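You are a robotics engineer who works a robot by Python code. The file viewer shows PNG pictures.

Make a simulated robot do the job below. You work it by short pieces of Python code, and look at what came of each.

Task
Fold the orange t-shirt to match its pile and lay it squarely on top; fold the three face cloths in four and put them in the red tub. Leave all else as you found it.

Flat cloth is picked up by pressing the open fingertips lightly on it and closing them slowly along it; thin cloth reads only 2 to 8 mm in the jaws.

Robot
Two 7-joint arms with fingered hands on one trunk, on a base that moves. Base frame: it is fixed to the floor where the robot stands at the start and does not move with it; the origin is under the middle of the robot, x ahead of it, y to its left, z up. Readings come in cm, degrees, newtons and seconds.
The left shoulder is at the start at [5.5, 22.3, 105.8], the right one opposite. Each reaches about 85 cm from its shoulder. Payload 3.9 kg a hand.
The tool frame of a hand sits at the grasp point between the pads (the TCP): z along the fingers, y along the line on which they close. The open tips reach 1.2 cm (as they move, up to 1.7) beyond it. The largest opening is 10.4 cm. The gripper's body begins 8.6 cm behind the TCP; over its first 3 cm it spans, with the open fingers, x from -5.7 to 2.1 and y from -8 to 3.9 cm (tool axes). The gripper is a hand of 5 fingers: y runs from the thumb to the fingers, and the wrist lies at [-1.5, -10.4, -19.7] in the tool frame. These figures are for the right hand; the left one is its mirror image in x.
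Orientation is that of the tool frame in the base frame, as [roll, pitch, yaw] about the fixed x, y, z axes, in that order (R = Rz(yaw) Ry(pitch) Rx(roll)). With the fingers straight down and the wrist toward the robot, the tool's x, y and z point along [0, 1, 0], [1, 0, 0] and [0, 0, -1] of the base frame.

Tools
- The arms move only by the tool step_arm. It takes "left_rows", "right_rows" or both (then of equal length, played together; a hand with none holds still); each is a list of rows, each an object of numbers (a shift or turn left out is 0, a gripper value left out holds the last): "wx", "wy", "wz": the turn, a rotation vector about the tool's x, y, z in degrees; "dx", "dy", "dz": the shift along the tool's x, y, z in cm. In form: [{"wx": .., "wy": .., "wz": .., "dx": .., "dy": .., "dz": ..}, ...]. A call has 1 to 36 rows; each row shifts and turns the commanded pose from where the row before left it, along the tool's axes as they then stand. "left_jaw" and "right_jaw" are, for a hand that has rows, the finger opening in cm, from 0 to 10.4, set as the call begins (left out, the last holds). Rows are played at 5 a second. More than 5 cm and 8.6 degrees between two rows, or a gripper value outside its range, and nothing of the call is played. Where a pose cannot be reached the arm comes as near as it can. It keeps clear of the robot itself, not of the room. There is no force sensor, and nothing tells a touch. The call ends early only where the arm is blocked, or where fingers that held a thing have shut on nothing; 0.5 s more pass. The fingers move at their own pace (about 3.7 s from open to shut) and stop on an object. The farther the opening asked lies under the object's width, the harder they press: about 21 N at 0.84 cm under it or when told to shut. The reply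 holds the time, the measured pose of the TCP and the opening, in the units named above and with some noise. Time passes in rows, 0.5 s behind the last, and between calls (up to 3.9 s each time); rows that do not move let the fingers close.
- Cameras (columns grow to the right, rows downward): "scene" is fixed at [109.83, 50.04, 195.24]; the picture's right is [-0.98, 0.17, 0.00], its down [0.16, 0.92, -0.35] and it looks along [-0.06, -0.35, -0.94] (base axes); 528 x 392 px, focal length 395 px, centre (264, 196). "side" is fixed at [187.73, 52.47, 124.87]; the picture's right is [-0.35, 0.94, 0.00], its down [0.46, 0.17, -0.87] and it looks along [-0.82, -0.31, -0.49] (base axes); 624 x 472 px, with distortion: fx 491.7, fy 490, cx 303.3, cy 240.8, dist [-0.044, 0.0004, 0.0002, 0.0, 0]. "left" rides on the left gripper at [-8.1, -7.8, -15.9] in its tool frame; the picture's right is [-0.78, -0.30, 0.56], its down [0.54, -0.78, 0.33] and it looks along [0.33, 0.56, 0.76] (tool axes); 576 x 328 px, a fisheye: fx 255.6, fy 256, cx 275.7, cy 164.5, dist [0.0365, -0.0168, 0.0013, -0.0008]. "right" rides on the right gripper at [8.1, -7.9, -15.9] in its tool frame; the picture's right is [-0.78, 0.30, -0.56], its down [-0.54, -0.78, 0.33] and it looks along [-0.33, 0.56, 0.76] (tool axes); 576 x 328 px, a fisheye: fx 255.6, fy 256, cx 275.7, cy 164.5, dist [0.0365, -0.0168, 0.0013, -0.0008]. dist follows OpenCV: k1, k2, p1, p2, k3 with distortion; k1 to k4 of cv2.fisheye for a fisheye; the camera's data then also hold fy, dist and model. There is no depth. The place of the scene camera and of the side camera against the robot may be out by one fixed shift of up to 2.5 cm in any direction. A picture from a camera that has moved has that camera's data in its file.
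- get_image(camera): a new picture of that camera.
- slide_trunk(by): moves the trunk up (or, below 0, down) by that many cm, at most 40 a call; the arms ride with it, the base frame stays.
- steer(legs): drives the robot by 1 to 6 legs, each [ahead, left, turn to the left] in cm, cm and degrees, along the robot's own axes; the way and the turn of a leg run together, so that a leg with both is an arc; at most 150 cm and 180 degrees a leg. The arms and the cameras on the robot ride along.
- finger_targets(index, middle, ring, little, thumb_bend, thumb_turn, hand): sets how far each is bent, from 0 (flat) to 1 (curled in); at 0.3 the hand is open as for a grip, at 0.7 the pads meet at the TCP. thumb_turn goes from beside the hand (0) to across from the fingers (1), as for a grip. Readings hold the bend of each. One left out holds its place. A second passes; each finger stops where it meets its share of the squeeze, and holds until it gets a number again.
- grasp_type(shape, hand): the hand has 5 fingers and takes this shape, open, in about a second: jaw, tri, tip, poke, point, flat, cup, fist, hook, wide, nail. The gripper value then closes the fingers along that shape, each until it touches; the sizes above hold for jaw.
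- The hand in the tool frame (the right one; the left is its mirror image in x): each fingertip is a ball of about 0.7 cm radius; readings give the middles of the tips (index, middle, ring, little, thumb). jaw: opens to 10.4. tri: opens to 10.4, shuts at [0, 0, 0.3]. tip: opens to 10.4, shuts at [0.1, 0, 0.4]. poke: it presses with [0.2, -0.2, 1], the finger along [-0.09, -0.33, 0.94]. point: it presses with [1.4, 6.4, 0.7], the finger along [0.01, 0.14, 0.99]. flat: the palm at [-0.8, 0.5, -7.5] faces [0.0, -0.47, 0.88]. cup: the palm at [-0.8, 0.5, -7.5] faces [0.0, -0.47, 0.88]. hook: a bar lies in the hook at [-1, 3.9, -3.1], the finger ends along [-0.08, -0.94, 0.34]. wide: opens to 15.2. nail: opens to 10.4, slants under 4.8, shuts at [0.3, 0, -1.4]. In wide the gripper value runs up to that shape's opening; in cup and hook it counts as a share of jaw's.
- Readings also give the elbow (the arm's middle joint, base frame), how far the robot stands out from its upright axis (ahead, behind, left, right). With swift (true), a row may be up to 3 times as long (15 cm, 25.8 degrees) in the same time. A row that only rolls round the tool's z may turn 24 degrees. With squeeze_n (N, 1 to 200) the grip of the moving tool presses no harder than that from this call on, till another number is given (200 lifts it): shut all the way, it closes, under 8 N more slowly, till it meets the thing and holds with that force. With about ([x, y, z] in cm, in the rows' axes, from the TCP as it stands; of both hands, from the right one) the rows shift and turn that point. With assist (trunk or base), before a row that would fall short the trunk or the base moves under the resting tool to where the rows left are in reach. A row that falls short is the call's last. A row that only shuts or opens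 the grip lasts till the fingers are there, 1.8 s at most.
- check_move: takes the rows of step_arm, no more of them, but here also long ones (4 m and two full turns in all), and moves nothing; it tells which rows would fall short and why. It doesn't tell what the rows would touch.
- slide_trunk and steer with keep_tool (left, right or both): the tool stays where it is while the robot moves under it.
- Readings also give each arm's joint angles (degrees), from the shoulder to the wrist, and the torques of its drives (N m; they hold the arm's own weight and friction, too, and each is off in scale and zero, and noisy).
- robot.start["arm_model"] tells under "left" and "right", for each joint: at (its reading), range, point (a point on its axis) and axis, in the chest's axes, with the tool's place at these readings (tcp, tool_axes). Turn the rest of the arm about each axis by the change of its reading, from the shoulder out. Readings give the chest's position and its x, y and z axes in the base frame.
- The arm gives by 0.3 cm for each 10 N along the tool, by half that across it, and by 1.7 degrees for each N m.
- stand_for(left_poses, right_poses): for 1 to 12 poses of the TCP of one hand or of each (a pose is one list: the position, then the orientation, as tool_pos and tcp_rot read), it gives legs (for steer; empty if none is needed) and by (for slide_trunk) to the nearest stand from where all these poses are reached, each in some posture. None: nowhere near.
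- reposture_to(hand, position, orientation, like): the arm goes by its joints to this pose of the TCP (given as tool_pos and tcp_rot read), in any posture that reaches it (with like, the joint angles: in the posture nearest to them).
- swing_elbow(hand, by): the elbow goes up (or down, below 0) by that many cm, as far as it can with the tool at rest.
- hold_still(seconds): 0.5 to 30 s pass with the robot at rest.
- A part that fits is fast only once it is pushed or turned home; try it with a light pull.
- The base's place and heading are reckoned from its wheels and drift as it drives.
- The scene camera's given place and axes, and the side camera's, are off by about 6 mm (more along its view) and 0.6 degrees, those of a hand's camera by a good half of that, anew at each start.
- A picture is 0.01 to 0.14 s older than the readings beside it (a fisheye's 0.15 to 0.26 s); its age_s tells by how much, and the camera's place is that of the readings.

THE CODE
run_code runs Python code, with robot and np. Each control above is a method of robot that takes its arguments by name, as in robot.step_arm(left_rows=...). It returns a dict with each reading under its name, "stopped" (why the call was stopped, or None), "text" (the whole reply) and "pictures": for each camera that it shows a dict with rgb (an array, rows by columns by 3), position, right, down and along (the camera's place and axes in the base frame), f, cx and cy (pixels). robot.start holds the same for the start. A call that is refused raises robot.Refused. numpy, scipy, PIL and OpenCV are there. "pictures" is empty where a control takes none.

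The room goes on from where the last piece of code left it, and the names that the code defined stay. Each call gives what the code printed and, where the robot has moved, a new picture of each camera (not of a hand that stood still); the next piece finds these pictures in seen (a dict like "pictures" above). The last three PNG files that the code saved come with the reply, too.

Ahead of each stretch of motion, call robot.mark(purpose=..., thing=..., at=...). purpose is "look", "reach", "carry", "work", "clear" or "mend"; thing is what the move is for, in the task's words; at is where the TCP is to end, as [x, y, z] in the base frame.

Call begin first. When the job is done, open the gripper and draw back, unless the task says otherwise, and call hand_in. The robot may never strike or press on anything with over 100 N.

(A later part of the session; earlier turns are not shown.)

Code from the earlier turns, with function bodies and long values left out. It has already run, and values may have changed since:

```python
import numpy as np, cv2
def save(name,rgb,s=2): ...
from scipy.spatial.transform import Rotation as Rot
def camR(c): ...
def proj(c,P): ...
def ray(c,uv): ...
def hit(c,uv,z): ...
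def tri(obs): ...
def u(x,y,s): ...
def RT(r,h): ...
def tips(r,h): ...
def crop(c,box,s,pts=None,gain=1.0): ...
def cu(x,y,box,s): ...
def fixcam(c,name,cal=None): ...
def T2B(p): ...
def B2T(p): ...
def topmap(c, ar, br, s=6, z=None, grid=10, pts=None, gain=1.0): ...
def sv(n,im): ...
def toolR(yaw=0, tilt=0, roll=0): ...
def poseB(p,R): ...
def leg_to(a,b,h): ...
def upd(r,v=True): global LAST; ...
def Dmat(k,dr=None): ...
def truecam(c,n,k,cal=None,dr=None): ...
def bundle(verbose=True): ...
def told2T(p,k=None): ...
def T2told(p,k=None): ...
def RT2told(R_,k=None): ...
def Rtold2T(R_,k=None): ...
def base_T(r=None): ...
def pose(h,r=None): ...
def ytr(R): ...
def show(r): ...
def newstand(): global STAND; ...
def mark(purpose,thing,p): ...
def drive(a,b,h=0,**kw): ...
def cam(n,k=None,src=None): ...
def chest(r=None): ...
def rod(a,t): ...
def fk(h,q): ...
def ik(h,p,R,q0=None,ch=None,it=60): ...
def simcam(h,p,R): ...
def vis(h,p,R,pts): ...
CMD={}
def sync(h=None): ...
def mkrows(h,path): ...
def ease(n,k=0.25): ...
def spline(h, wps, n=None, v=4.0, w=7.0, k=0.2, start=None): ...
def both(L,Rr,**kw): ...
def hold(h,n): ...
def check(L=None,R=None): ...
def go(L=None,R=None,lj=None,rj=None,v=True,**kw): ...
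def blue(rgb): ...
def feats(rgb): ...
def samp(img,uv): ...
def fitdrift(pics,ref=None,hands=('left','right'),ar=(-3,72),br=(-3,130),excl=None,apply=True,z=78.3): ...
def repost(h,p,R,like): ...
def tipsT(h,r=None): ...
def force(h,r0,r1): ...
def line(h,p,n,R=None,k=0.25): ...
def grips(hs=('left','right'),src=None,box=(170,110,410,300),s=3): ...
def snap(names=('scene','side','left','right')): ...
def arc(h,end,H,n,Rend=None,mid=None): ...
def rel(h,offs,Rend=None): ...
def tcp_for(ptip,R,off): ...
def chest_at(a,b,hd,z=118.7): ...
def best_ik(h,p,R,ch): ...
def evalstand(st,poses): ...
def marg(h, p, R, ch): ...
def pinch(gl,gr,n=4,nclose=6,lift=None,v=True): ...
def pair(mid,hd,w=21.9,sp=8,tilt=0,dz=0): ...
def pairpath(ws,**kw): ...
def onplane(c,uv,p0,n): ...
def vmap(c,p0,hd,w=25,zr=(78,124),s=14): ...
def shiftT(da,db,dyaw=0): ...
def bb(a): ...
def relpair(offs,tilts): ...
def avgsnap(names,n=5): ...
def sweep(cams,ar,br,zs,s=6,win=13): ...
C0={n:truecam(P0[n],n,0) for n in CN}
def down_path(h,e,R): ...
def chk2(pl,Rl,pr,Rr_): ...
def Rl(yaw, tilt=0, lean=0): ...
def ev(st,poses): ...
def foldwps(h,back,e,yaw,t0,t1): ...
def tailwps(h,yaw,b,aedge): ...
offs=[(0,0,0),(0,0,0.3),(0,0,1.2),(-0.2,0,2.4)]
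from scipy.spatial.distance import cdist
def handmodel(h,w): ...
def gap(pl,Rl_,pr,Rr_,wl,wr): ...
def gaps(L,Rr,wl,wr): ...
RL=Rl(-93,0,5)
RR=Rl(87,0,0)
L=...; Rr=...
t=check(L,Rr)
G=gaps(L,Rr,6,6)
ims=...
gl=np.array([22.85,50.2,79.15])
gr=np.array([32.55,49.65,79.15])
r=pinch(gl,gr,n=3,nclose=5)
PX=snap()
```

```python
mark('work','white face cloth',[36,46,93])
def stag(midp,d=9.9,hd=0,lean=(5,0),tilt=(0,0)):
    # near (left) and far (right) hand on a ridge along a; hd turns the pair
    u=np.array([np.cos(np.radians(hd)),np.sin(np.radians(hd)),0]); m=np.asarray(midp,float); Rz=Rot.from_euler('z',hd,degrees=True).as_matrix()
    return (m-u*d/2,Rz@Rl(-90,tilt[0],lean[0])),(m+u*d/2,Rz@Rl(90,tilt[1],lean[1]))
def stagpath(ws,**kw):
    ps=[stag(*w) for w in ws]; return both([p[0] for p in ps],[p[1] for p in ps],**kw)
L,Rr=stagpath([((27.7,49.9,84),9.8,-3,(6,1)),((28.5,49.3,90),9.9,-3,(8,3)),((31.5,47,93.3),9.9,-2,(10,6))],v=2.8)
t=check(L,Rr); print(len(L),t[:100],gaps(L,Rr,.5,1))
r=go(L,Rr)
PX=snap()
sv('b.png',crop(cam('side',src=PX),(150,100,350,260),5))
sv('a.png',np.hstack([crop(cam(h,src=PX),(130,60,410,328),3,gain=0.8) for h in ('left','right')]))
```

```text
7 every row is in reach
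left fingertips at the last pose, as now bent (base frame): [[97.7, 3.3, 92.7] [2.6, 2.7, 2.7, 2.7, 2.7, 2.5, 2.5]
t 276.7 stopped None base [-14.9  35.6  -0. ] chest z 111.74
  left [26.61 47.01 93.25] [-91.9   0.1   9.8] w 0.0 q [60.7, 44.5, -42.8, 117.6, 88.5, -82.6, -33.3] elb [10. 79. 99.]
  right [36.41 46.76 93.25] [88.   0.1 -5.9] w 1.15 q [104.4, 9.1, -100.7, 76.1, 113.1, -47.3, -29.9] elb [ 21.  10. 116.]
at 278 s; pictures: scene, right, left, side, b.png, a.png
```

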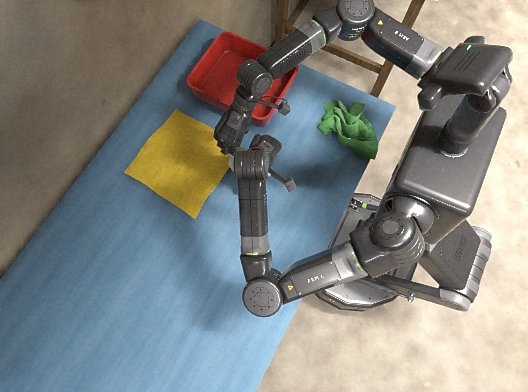

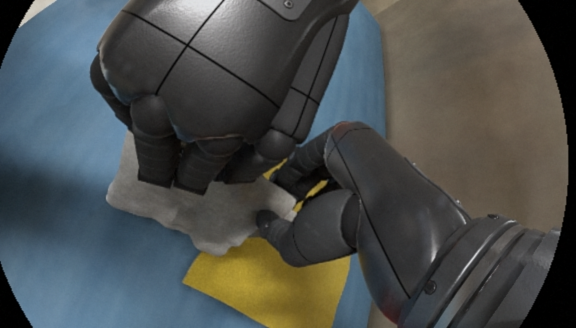

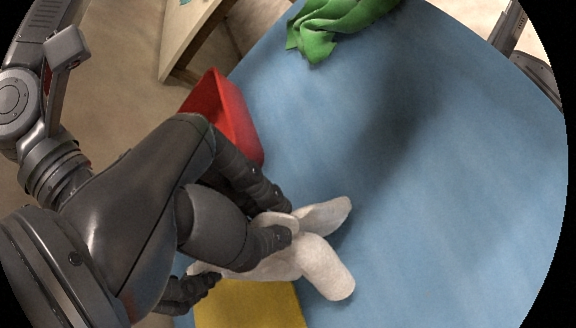

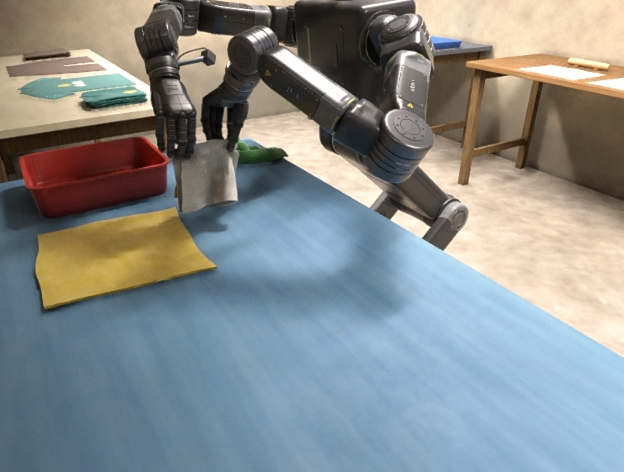

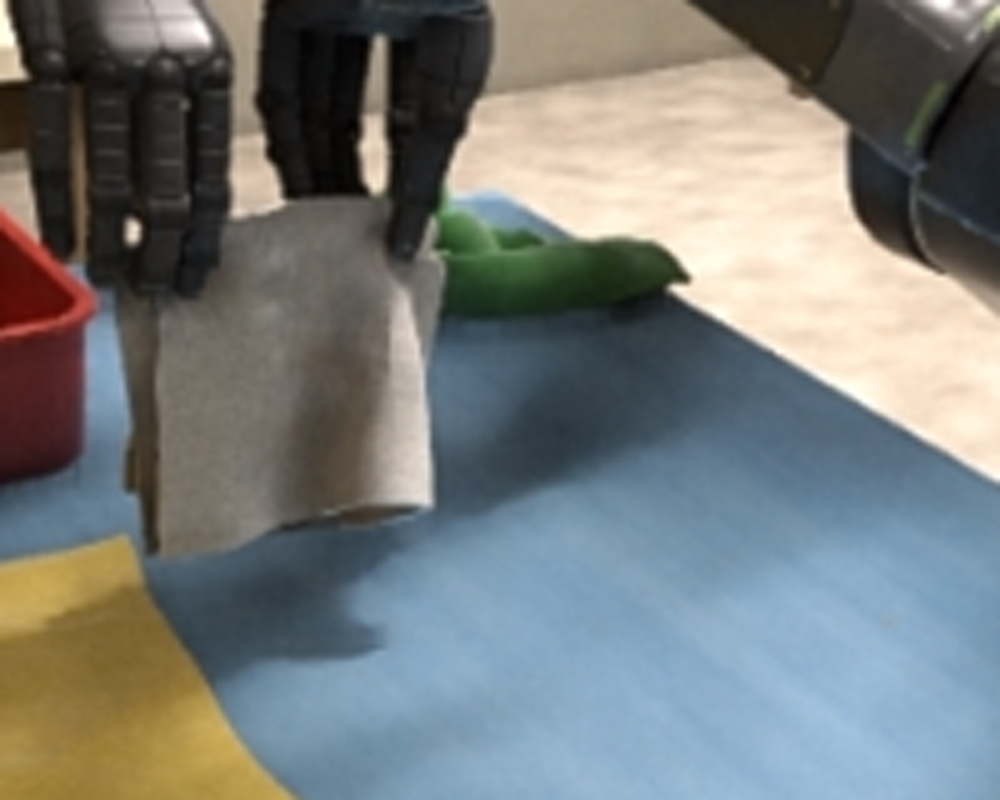

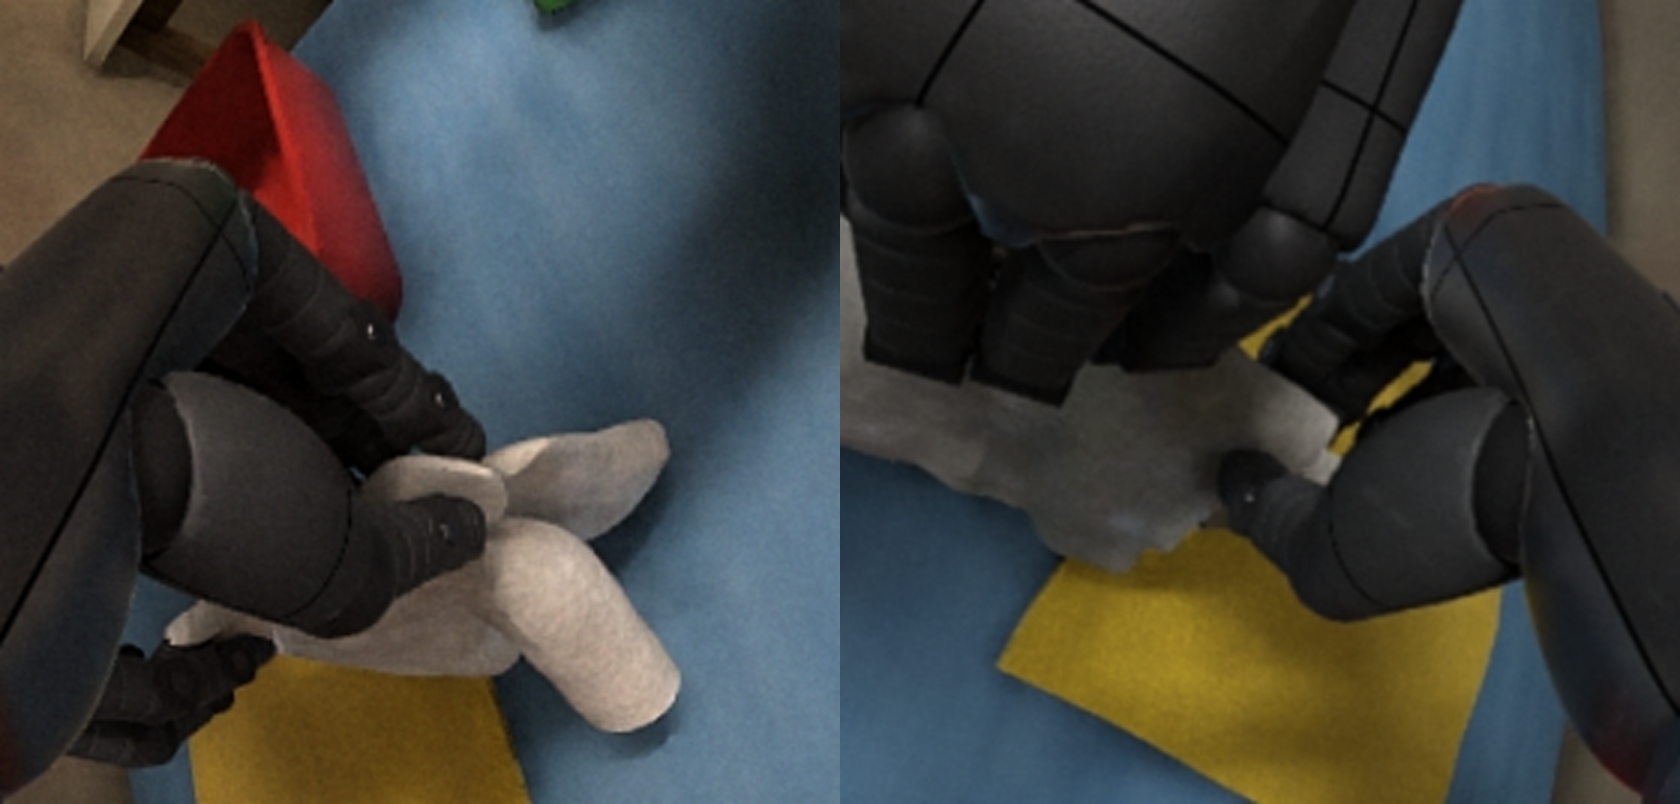

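```python
def tubpath(am,bend,zend,d=9.9):
    return stagpath([((am-5,41.5,93.0),d,0,(13,10)),((am-0.3,35.5,91.6),d,0,(15,13)),((am,29,89.6),d,0,(16,14)),((am,24,max(86.4,zend+3.6)),d,0,(16,14),(0,2)),((am,bend+3.6,max(83.4,zend+1.6)),d,0,(16,14),(-3,6)),((am,bend,zend),d,0,(16,14),(-6,10))],v=3.0)
def tubgap(h,p,R,w):
    # least distance of the hand model to the tub walls (thin shell from floor to rim)
    S=handmodel(h,w); P=S[:,:3]@R.T+p; W=[]
    for z,(a0,a1,b0,b1) in ((79.5,(36.3,63.9,7.1,30.1)),(81.5,(36,64.2,6.9,30.4)),(83.5,(35.7,64.5,6.7,30.6)),(85.8,(35.4,64.8,6.5,30.9)),(85.8,(34.5,65.7,5.7,31.7))):
        for a in np.arange(a0,a1,1.): W+= [(a,b0,z),(a,b1,z)]
        for b in np.arange(b0,b1,1.): W+= [(a0,b,z),(a1,b,z)]
    return float((cdist(P,np.array(W))-S[:,3:4]).min())
L,Rr=tubpath(47.5,16.3,81.1)
t=check(L,Rr); print(len(L),t[:400]); print(gaps(L,Rr,.5,1))
print([round(tubgap('left',p,R,.5),1) for p,R in L]); print([round(tubgap('right',p,R,1),1) for p,R in Rr])
if t.startswith('every'):
    mark('carry','white face cloth',Rr[-1][0])
    r=go(L,Rr)
    PX=snap()
    sv('b.png',crop(cam('scene',src=PX),(170,10,320,150),5))
    sv('a.png',np.hstack([crop(cam(h,src=PX),(100,60,440,328),2.5,gain=1.0) for h in ('left','right')]))
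```

```text
17 every row is in reach
left fingertips at the last pose, as now bent (base frame): [[91.6, -31.0, 80.4], [93.0, -32.1, 80.9], [94.1, -32.9, 81.7], [94.7, -33.8, 83.3], [93.3, -30.0, 81.0]]
right fingertips at the last pose, as now bent (base frame): [[100.4, -35.7, 80.8], [101.6, -36.8, 81.2], [102.3, -38.2, 81.7], [103.3, -39.0, 83.4], [99.4, -37.5, 80.9]]
[2.5, 2.5, 2.4, 2.4, 2.3, 2.2, 2.0, 1.9, 1.8, 1.8, 1.8, 1.8, 1.8, 1.8, 1.8, 1.8, 1.8]
[16.0, 15.1, 13.9, 12.5, 11.1, 9.6, 7.6, 5.6, 4.0, 3.3, 2.8, 3.8, 5.0, 4.4, 3.9, 3.6, 3.4]
[14.6, 14.2, 13.4, 12.2, 10.9, 9.4, 7.5, 5.5, 4.1, 3.1, 2.6, 3.6, 5.0, 6.6, 5.7, 3.8, 2.6]
t 283.6 stopped None base [-14.9  35.6  -0. ] chest z 111.76
  left [42.64 15.96 81.04] [-88.2  -5.9  16. ] w 0.0 q [79.3, -13.5, -78.7, 42.1, 75.9, -54.4, -42.3] elb [ 19.  48. 103.]
  right [52.55 16.01 80.96] [ 92.5   9.7 -14.1] w 1.15 q [82.2, 15.3, -79.0, 12.5, 129.5, -75.9, -110.7] elb [ 20.   6. 105.]
  off left [ 0.09 -0.34 -0.06]
  off right [ 0.1  -0.29 -0.14]
at 284 s; pictures: scene, right, left, side, b.png, a.png
```

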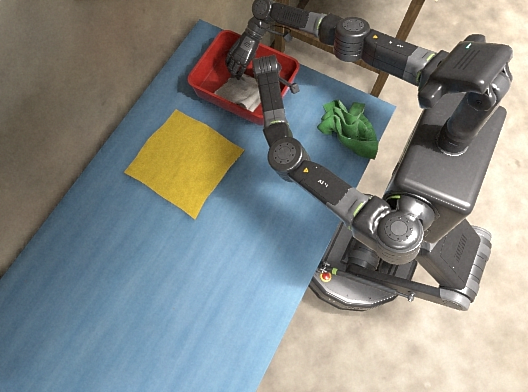

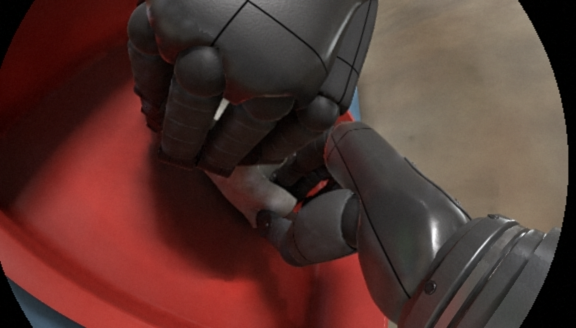

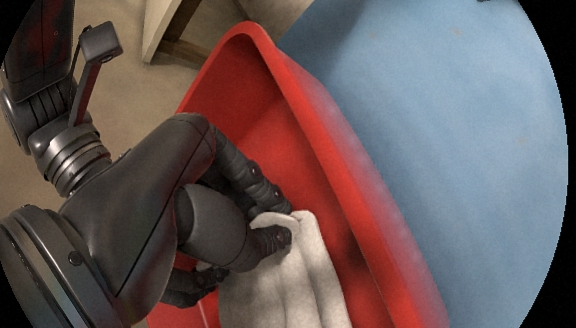

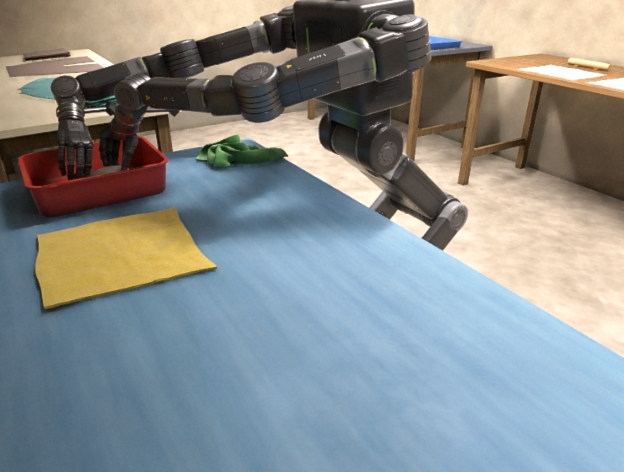

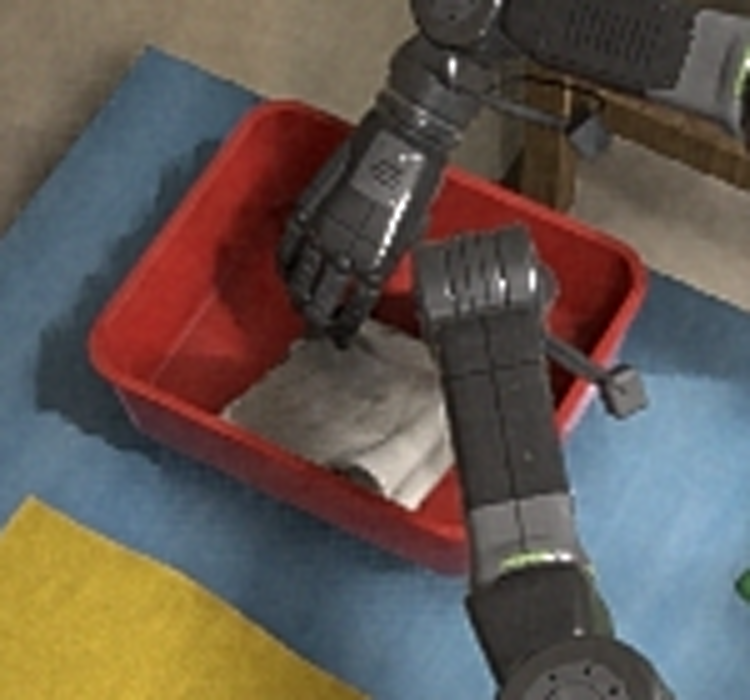

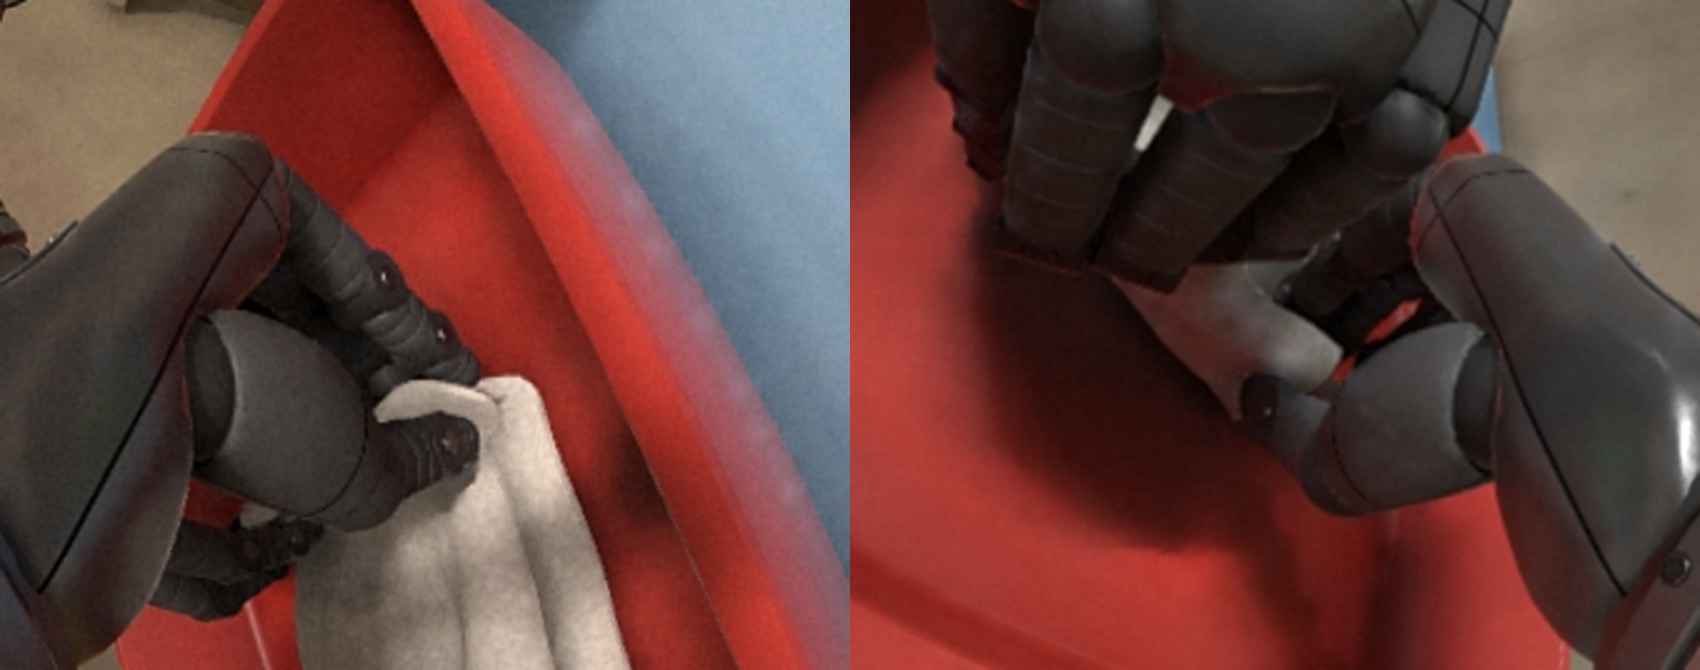

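```python
def tubout(am,bend,zend,d=9.9,w=3.5):
    L,Rr=stagpath([((am,bend-0.5,zend+0.9),d,0,(16,14),(-4,7)),((am-0.3,bend-0.8,zend+3.6),d+.3,0,(16,14),(0,2)),((am-1.5,bend+0.8,zend+8),d+1,0,(16,14)),((am-3,bend+5,max(zend+10.5,92)),d+2,0,(15,12))],v=2.2)
    return hold('left',2)+L,hold('right',2)+Rr
L,Rr=tubout(47.5,16.3,81.1)
t=check(L,Rr); print(len(L),t[:100]); print(gaps(L,Rr,3.5,3.5))
print([round(tubgap('left',p,R,3.5),1) for p,R in L]); print([round(tubgap('right',p,R,3.5),1) for p,R in Rr])
if t.startswith('every'):
    mark('clear','white face cloth',Rr[-1][0])
    r=go(L,Rr,3.5,3.8)
    PX=avgsnap(('scene','side','left','right'),3)
    sv('b.png',np.hstack([crop(cam('scene',src=PX),(170,10,320,150),5),crop(cam('side',src=PX),(10,100,185,240),5)]))
    sv('a.png',np.hstack([crop(cam(h,src=PX),(100,60,440,328),2.5,gain=1.0) for h in ('left','right')]))
```

```text
10 every row is in reach
left fingertips at the last pose, as now bent (base frame): [[91.4, -24.6, 91.
[1.8, 1.8, 1.8, 2.0, 2.2, 2.5, 2.8, 3.2, 3.6, 3.6]
[3.4, 3.4, 3.7, 4.0, 4.5, 4.6, 4.7, 5.0, 5.4, 5.5]
[2.4, 2.4, 2.8, 3.8, 5.0, 6.6, 8.1, 9.9, 9.0, 8.4]
t 287.6 stopped None base [-14.9  35.6  -0. ] chest z 111.74
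  left [38.59 21.13 91.98] [-89.9  -0.1  15.1] w 3.68 q [91.1, 6.0, -83.4, 74.5, 86.2, -55.3, -27.3] elb [ 22.  59. 109.]
  right [50.44 21.28 91.95] [ 90.1  -0.1 -11.9] w 3.86 q [95.3, 25.5, -89.1, 49.5, 120.9, -67.4, -76.5] elb [ 19.   1. 112.]
at 288 s; pictures: scene, right, left, side, b.png, a.png
```

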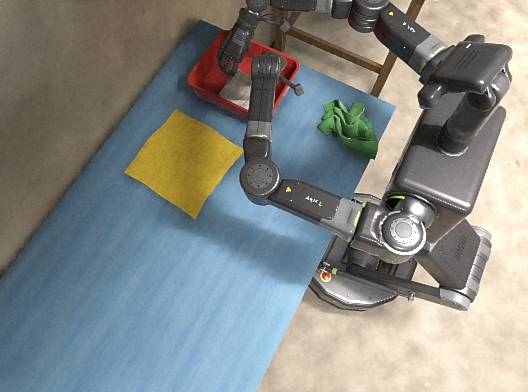

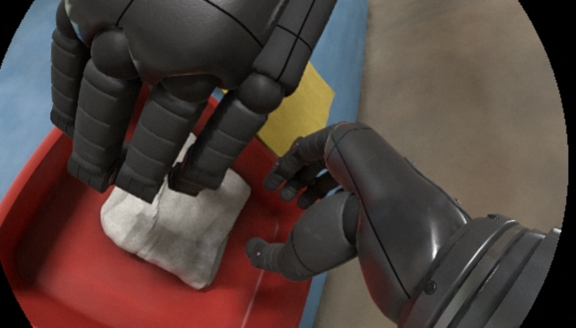

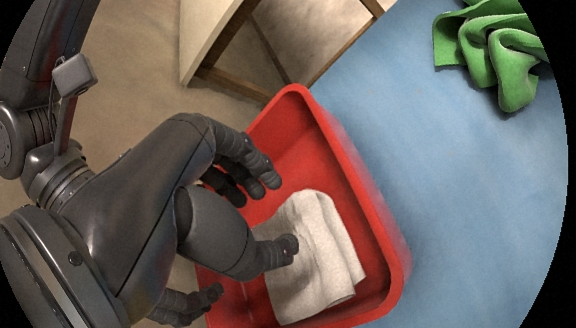

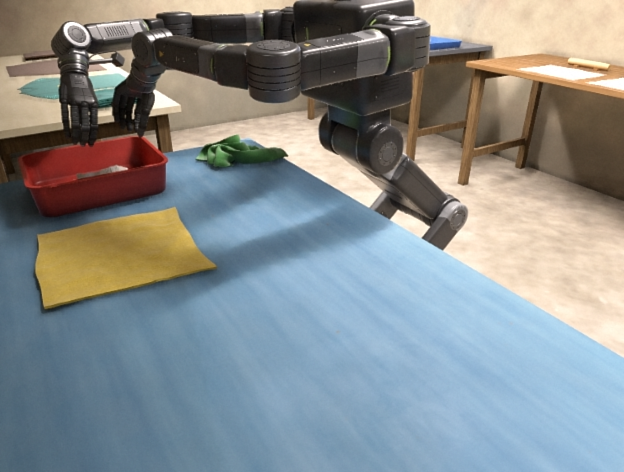

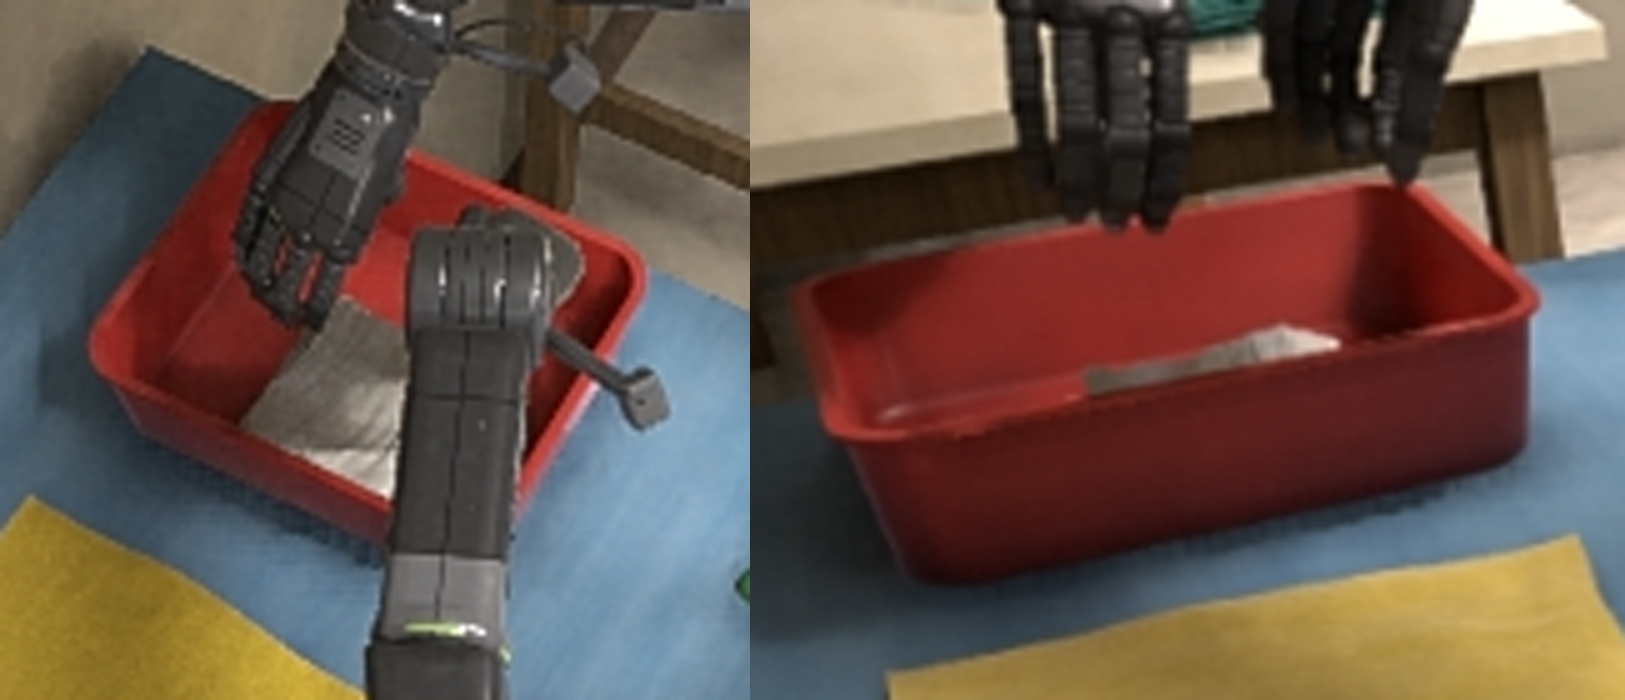

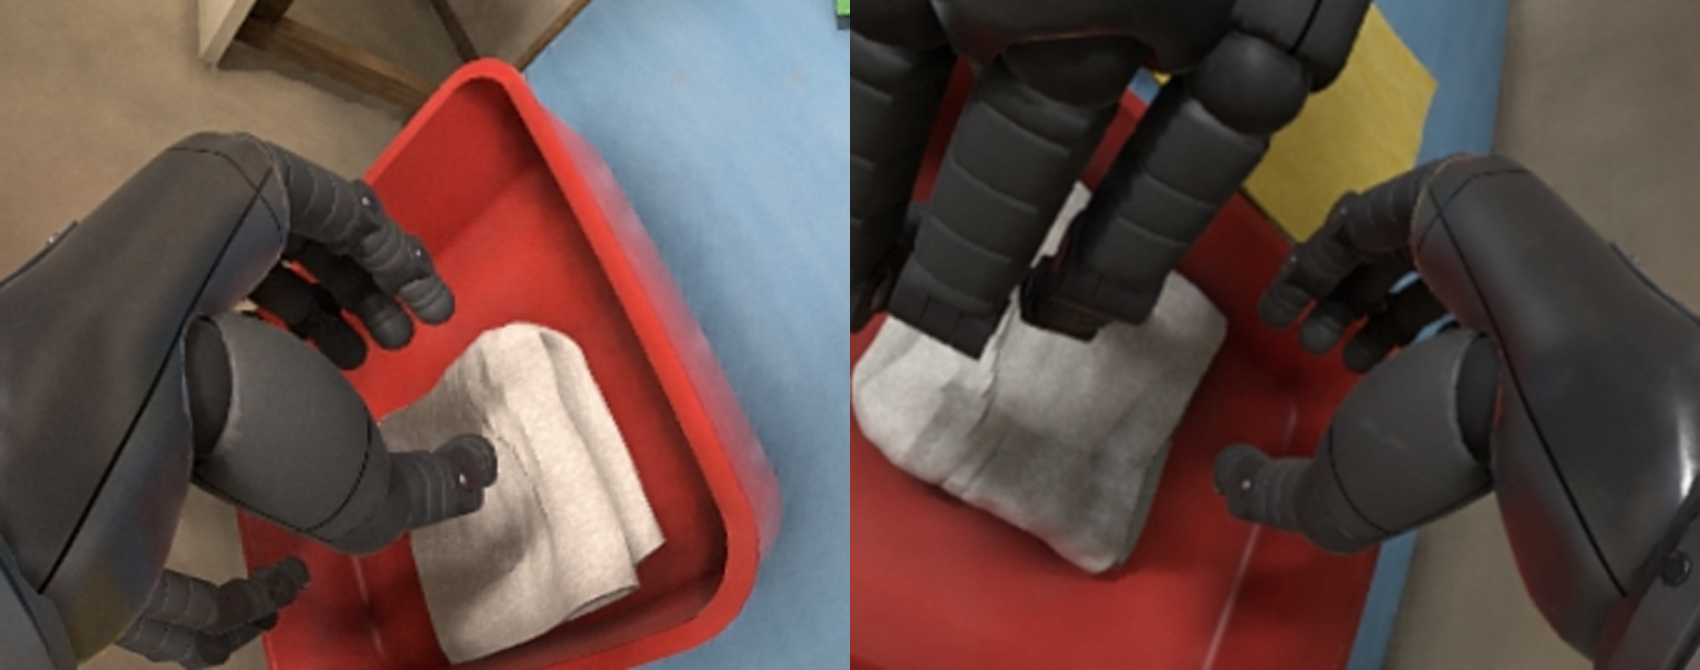

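```python
ims=[]
for z in (79.5,81.5):
    ims.append(np.hstack([topmap(cam(n,src=PX),(32,68),(4,34),13,grid=2,z=z) for n in ('scene','left','right')]))
sv('c.png',np.vstack(ims))
```

```text
at 288 s; pictures: c.png
```

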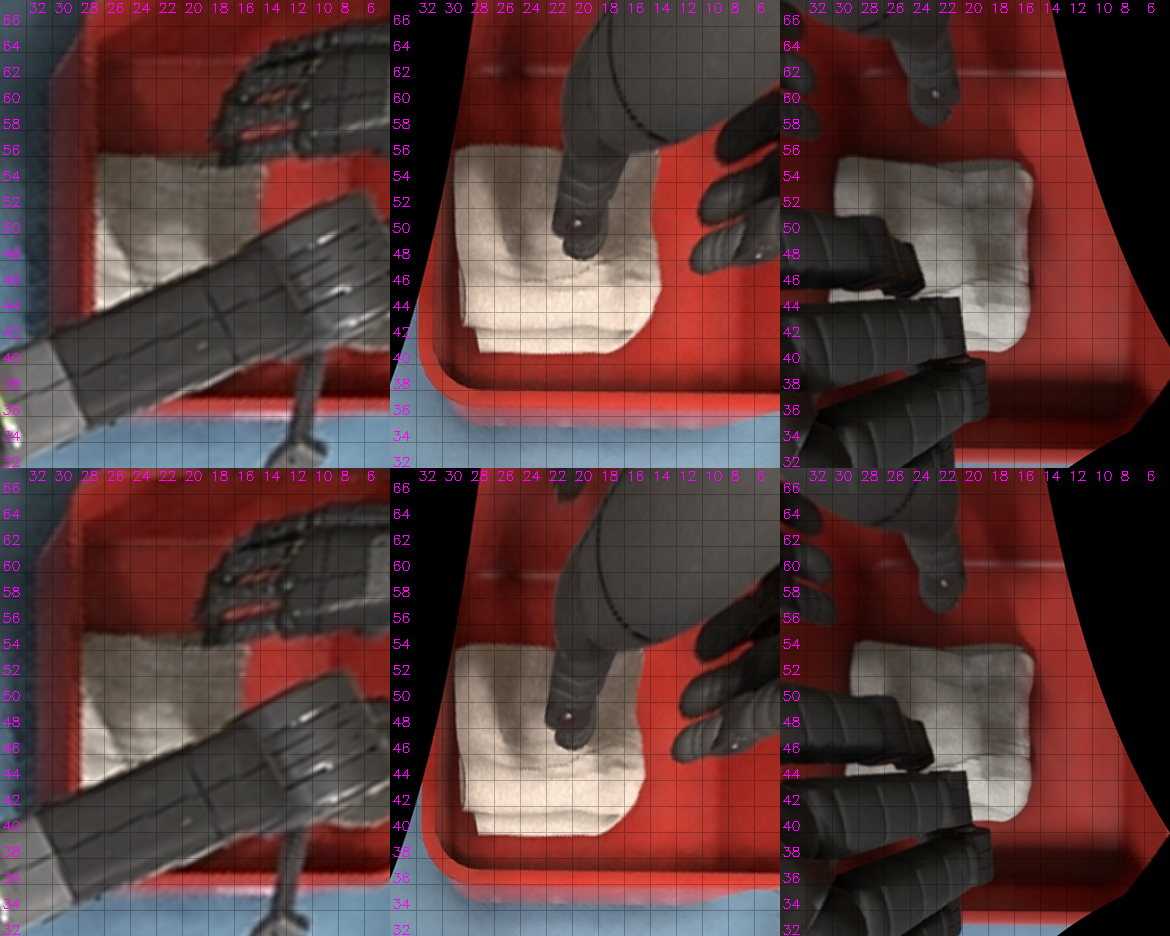

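```python
gl=np.array([42.6,65.6,79.05])
n=15
L=spline('left',[(np.array([38,34,93.]),Rl(-72,0,10)),(np.array([40,54,91.]),Rl(-35,0,3)),(gl+[0,0,3.2],toolR(-9))],n=n,v=4.2,w=7.5,k=0.15)
Rr=spline('right',[(np.array([51,20.5,92.3]),Rl(68,0,8)),(np.array([48.5,21.5,90.]),Rl(30,0,2)),(np.array([47.2,22.6,84.5]),toolR(3))],n=n,v=4,w=7.5,k=0.15)
t=check(L,Rr); print(t[:100]); print(gaps(L,Rr,3.5,7)); print([round(tubgap('right',p,R,7),1) for p,R in Rr]); print([round(tubgap('left',p,R,3.5),1) for p,R in L])
print(max(np.linalg.norm([x['dx'],x['dy'],x['dz']]) for x in mkrows('left',L)),max(np.linalg.norm([x['wx'],x['wy'],x['wz']]) for x in mkrows('left',L)+mkrows('right',Rr)))
if t.startswith('every'):
    mark('reach','white face cloth',[47.2,22.6,80.6])
    r=go(L,Rr,3.0,7.0)
    PX=avgsnap(('scene','side','left','right'),3)
    sv('c.png',np.hstack([topmap(cam(n,src=PX),(32,68),(4,34),13,grid=2,z=81,pts=tipsT('right')) for n in ('scene','right')]))
    sv('a.png',crop(cam('right',src=PX),(100,60,440,328),3))
```

```text
every row is in reach
left fingertips at the last pose, as now bent (base frame): [[123.4, 5.5, 81.8
[4.1, 4.6, 5.4, 7.5, 10.3, 13.5, 16.8, 19.3, 22.0, 23.7, 23.7, 23.6, 23.5, 23.6, 23.7]
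[7.3, 7.6, 7.9, 8.1, 8.2, 8.1, 7.9, 7.6, 7.3, 7.1, 6.9, 6.6, 6.5, 6.4, 6.1]
[5.7, 6.1, 5.9, 6.1, 6.5, 8.2, 10.7, 13.7, 16.7, 19.8, 22.6, 25.3, 27.5, 27.4, 27.5]
3.8477195772030788 6.591176732784545
t 291.8 stopped None base [-14.9  35.6  -0. ] chest z 111.7
  left [42.58 65.44 82.23] [-9.1 -0.1 -0.2] w 3.06 q [79.6, 58.7, -84.9, 94.2, 60.8, -50.2, 35.4] elb [  7.  84. 106.]
  right [47.19 22.51 84.46] [ 3.1  0.2 -0.1] w 7.11 q [108.2, 26.2, -123.5, 85.7, 64.8, -45.3, 73.6] elb [ 18.  -0. 117.]
at 292 s; pictures: scene, right, left, side, c.png, a.png
```

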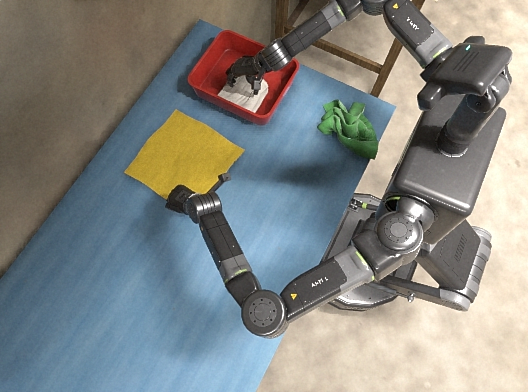

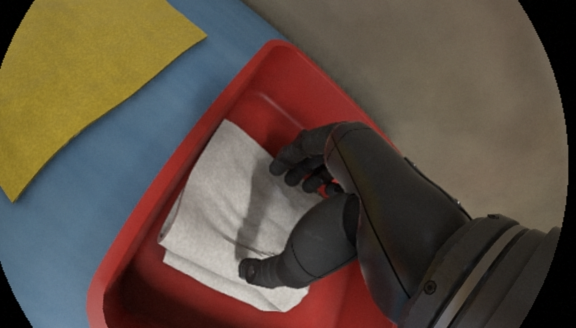

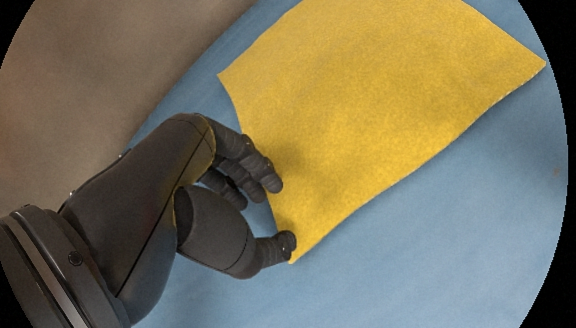

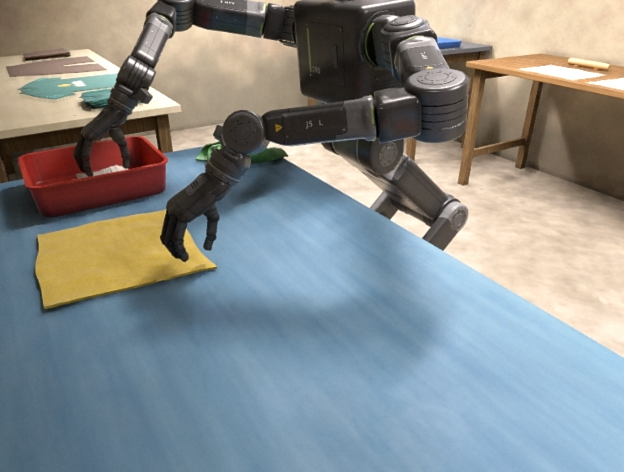

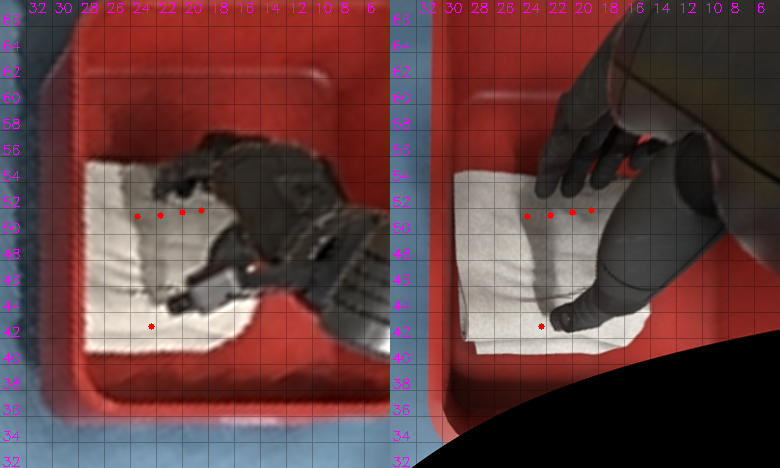

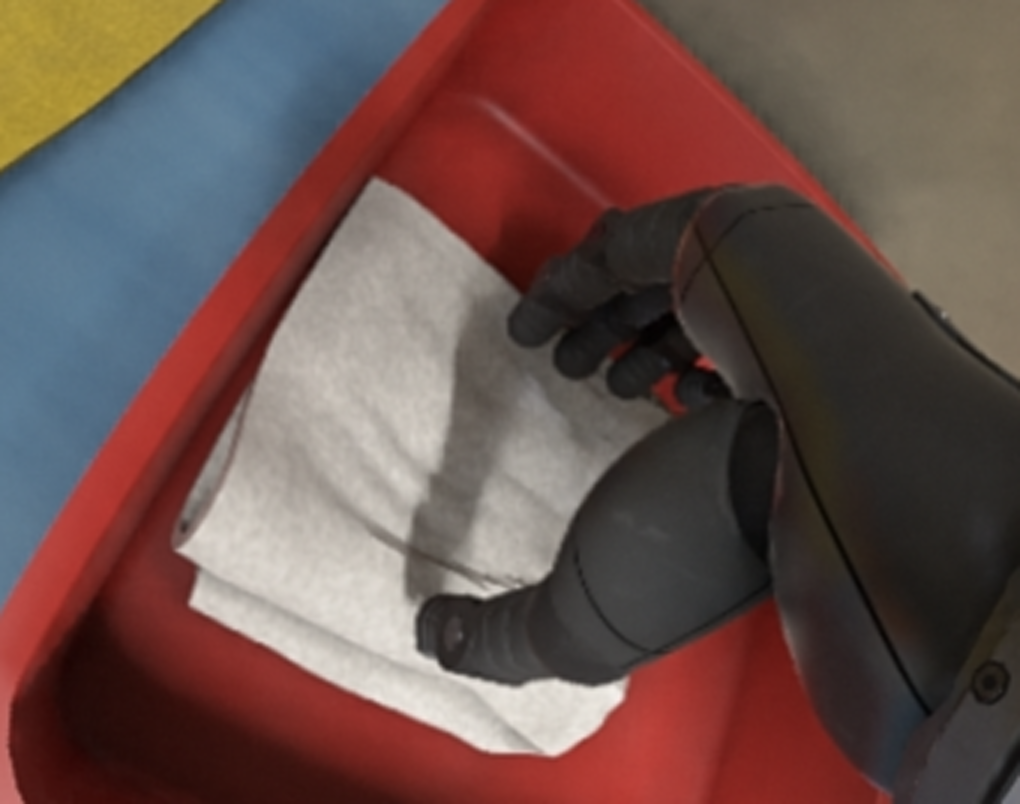

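```python
r=go(None,line('right',[47.2,22.6,80.5],3))
print(pose('right')[0]-CMD['right'][0],tipsT('right').round(2))
PX=snap(('right','scene'))
sv('a.png',crop(cam('right',src=PX),(100,60,440,328),3))
```

```text
t 293.0 stopped None base [-14.9  35.6  -0. ] chest z 111.75
  left [42.56 65.44 82.23] [-9.1 -0.1 -0.3] w 3.06 q [79.5, 58.6, -85.0, 93.9, 60.9, -50.0, 35.3] elb [  7.  84. 106.]
  right [47.19 22.55 80.74] [3.  0.1 0.1] w 7.08 q [103.4, 25.3, -123.6, 83.2, 60.4, -43.3, 76.1] elb [ 19.   0. 115.]
[-0.00850915 -0.0520344   0.24      ] [[51.36 23.42 80.38]
 [51.43 21.71 80.4 ]
 [51.61 20.   80.73]
 [51.78 18.49 82.1 ]
 [42.91 22.23 80.41]]
at 293 s; pictures: scene, right, side, a.png
```

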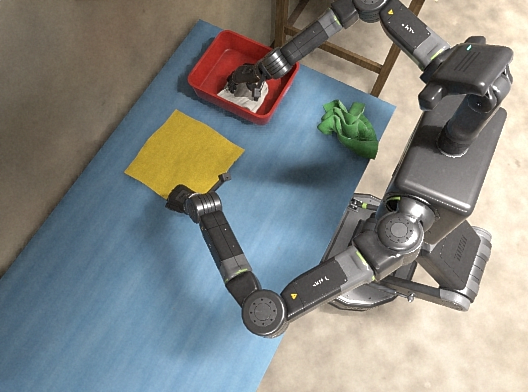

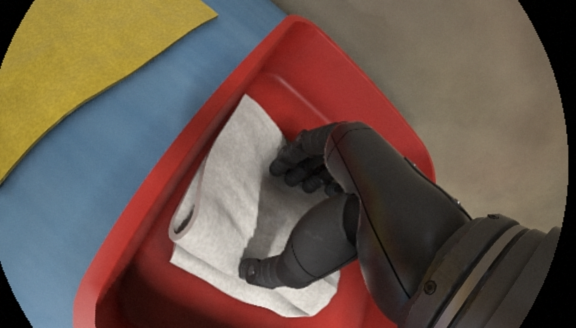

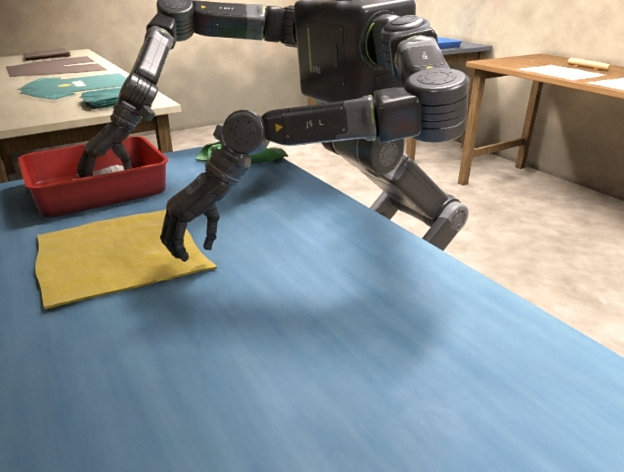

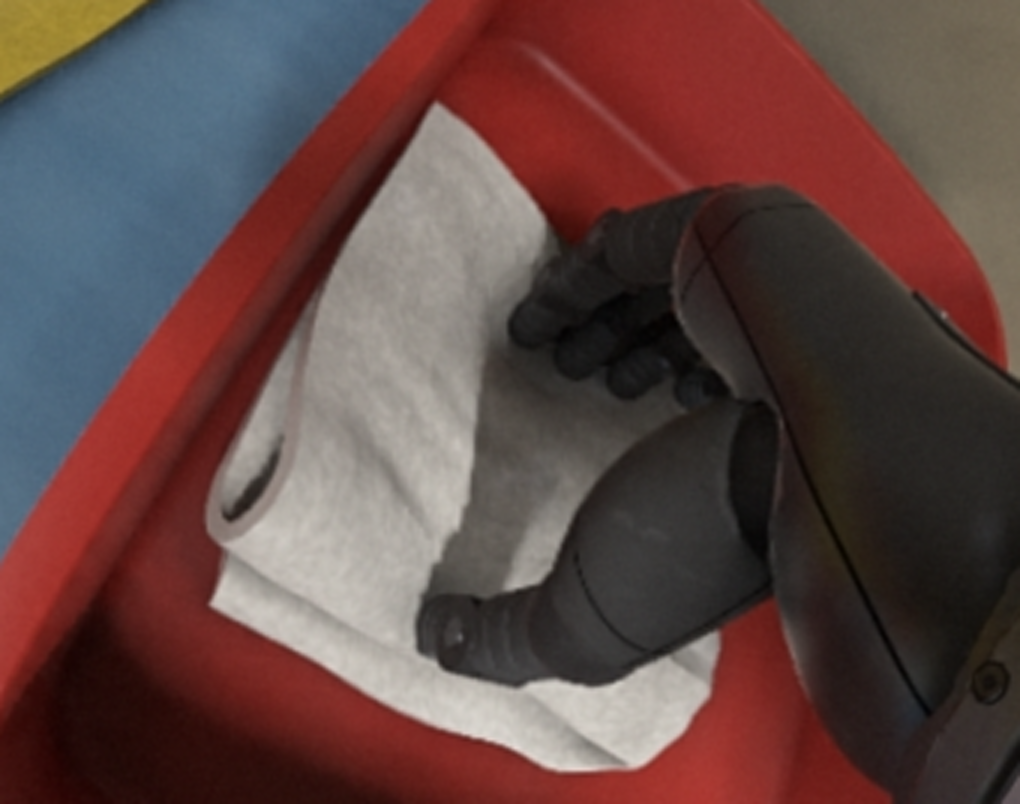

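```python
mark('carry','white face cloth',[55.9,21.8,80.7])
Rr=spline('right',[(np.array([47.5,22.55,80.66]),toolR(3)),(np.array([55.9,21.8,80.68]),toolR(3))],n=8)
print(check(None,Rr)[:60],round(tubgap('right',*Rr[-1],7),1))
r=go(None,Rr)
print(pose('right')[0]-CMD['right'][0])
PX=snap(('right','scene','side'))
sv('a.png',crop(cam('right',src=PX),(100,60,440,328),3))
sv('c.png',np.hstack([topmap(c,(30,70),(0,36),12,grid=2,z=85.8) for c in (C0['scene'],cam('scene',src=PX))]))
```

```text
every row is in reach
right fingertips at the last pose, as  2.3
t 295.1 stopped None base [-14.9  35.6  -0. ] chest z 111.77
  left [42.58 65.41 82.23] [-9.1 -0.1 -0.2] w 3.06 q [79.5, 58.5, -85.0, 94.0, 60.8, -50.0, 35.4] elb [  7.  84. 106.]
  right [55.85 21.74 80.85] [ 3.1 -0.   0.2] w 6.97 q [96.6, 16.0, -118.9, 53.5, 80.4, -38.7, 48.2] elb [ 21.   6. 111.]
[-0.05009472 -0.05599931  0.17      ]
at 295 s; pictures: scene, right, side, a.png, c.png
```

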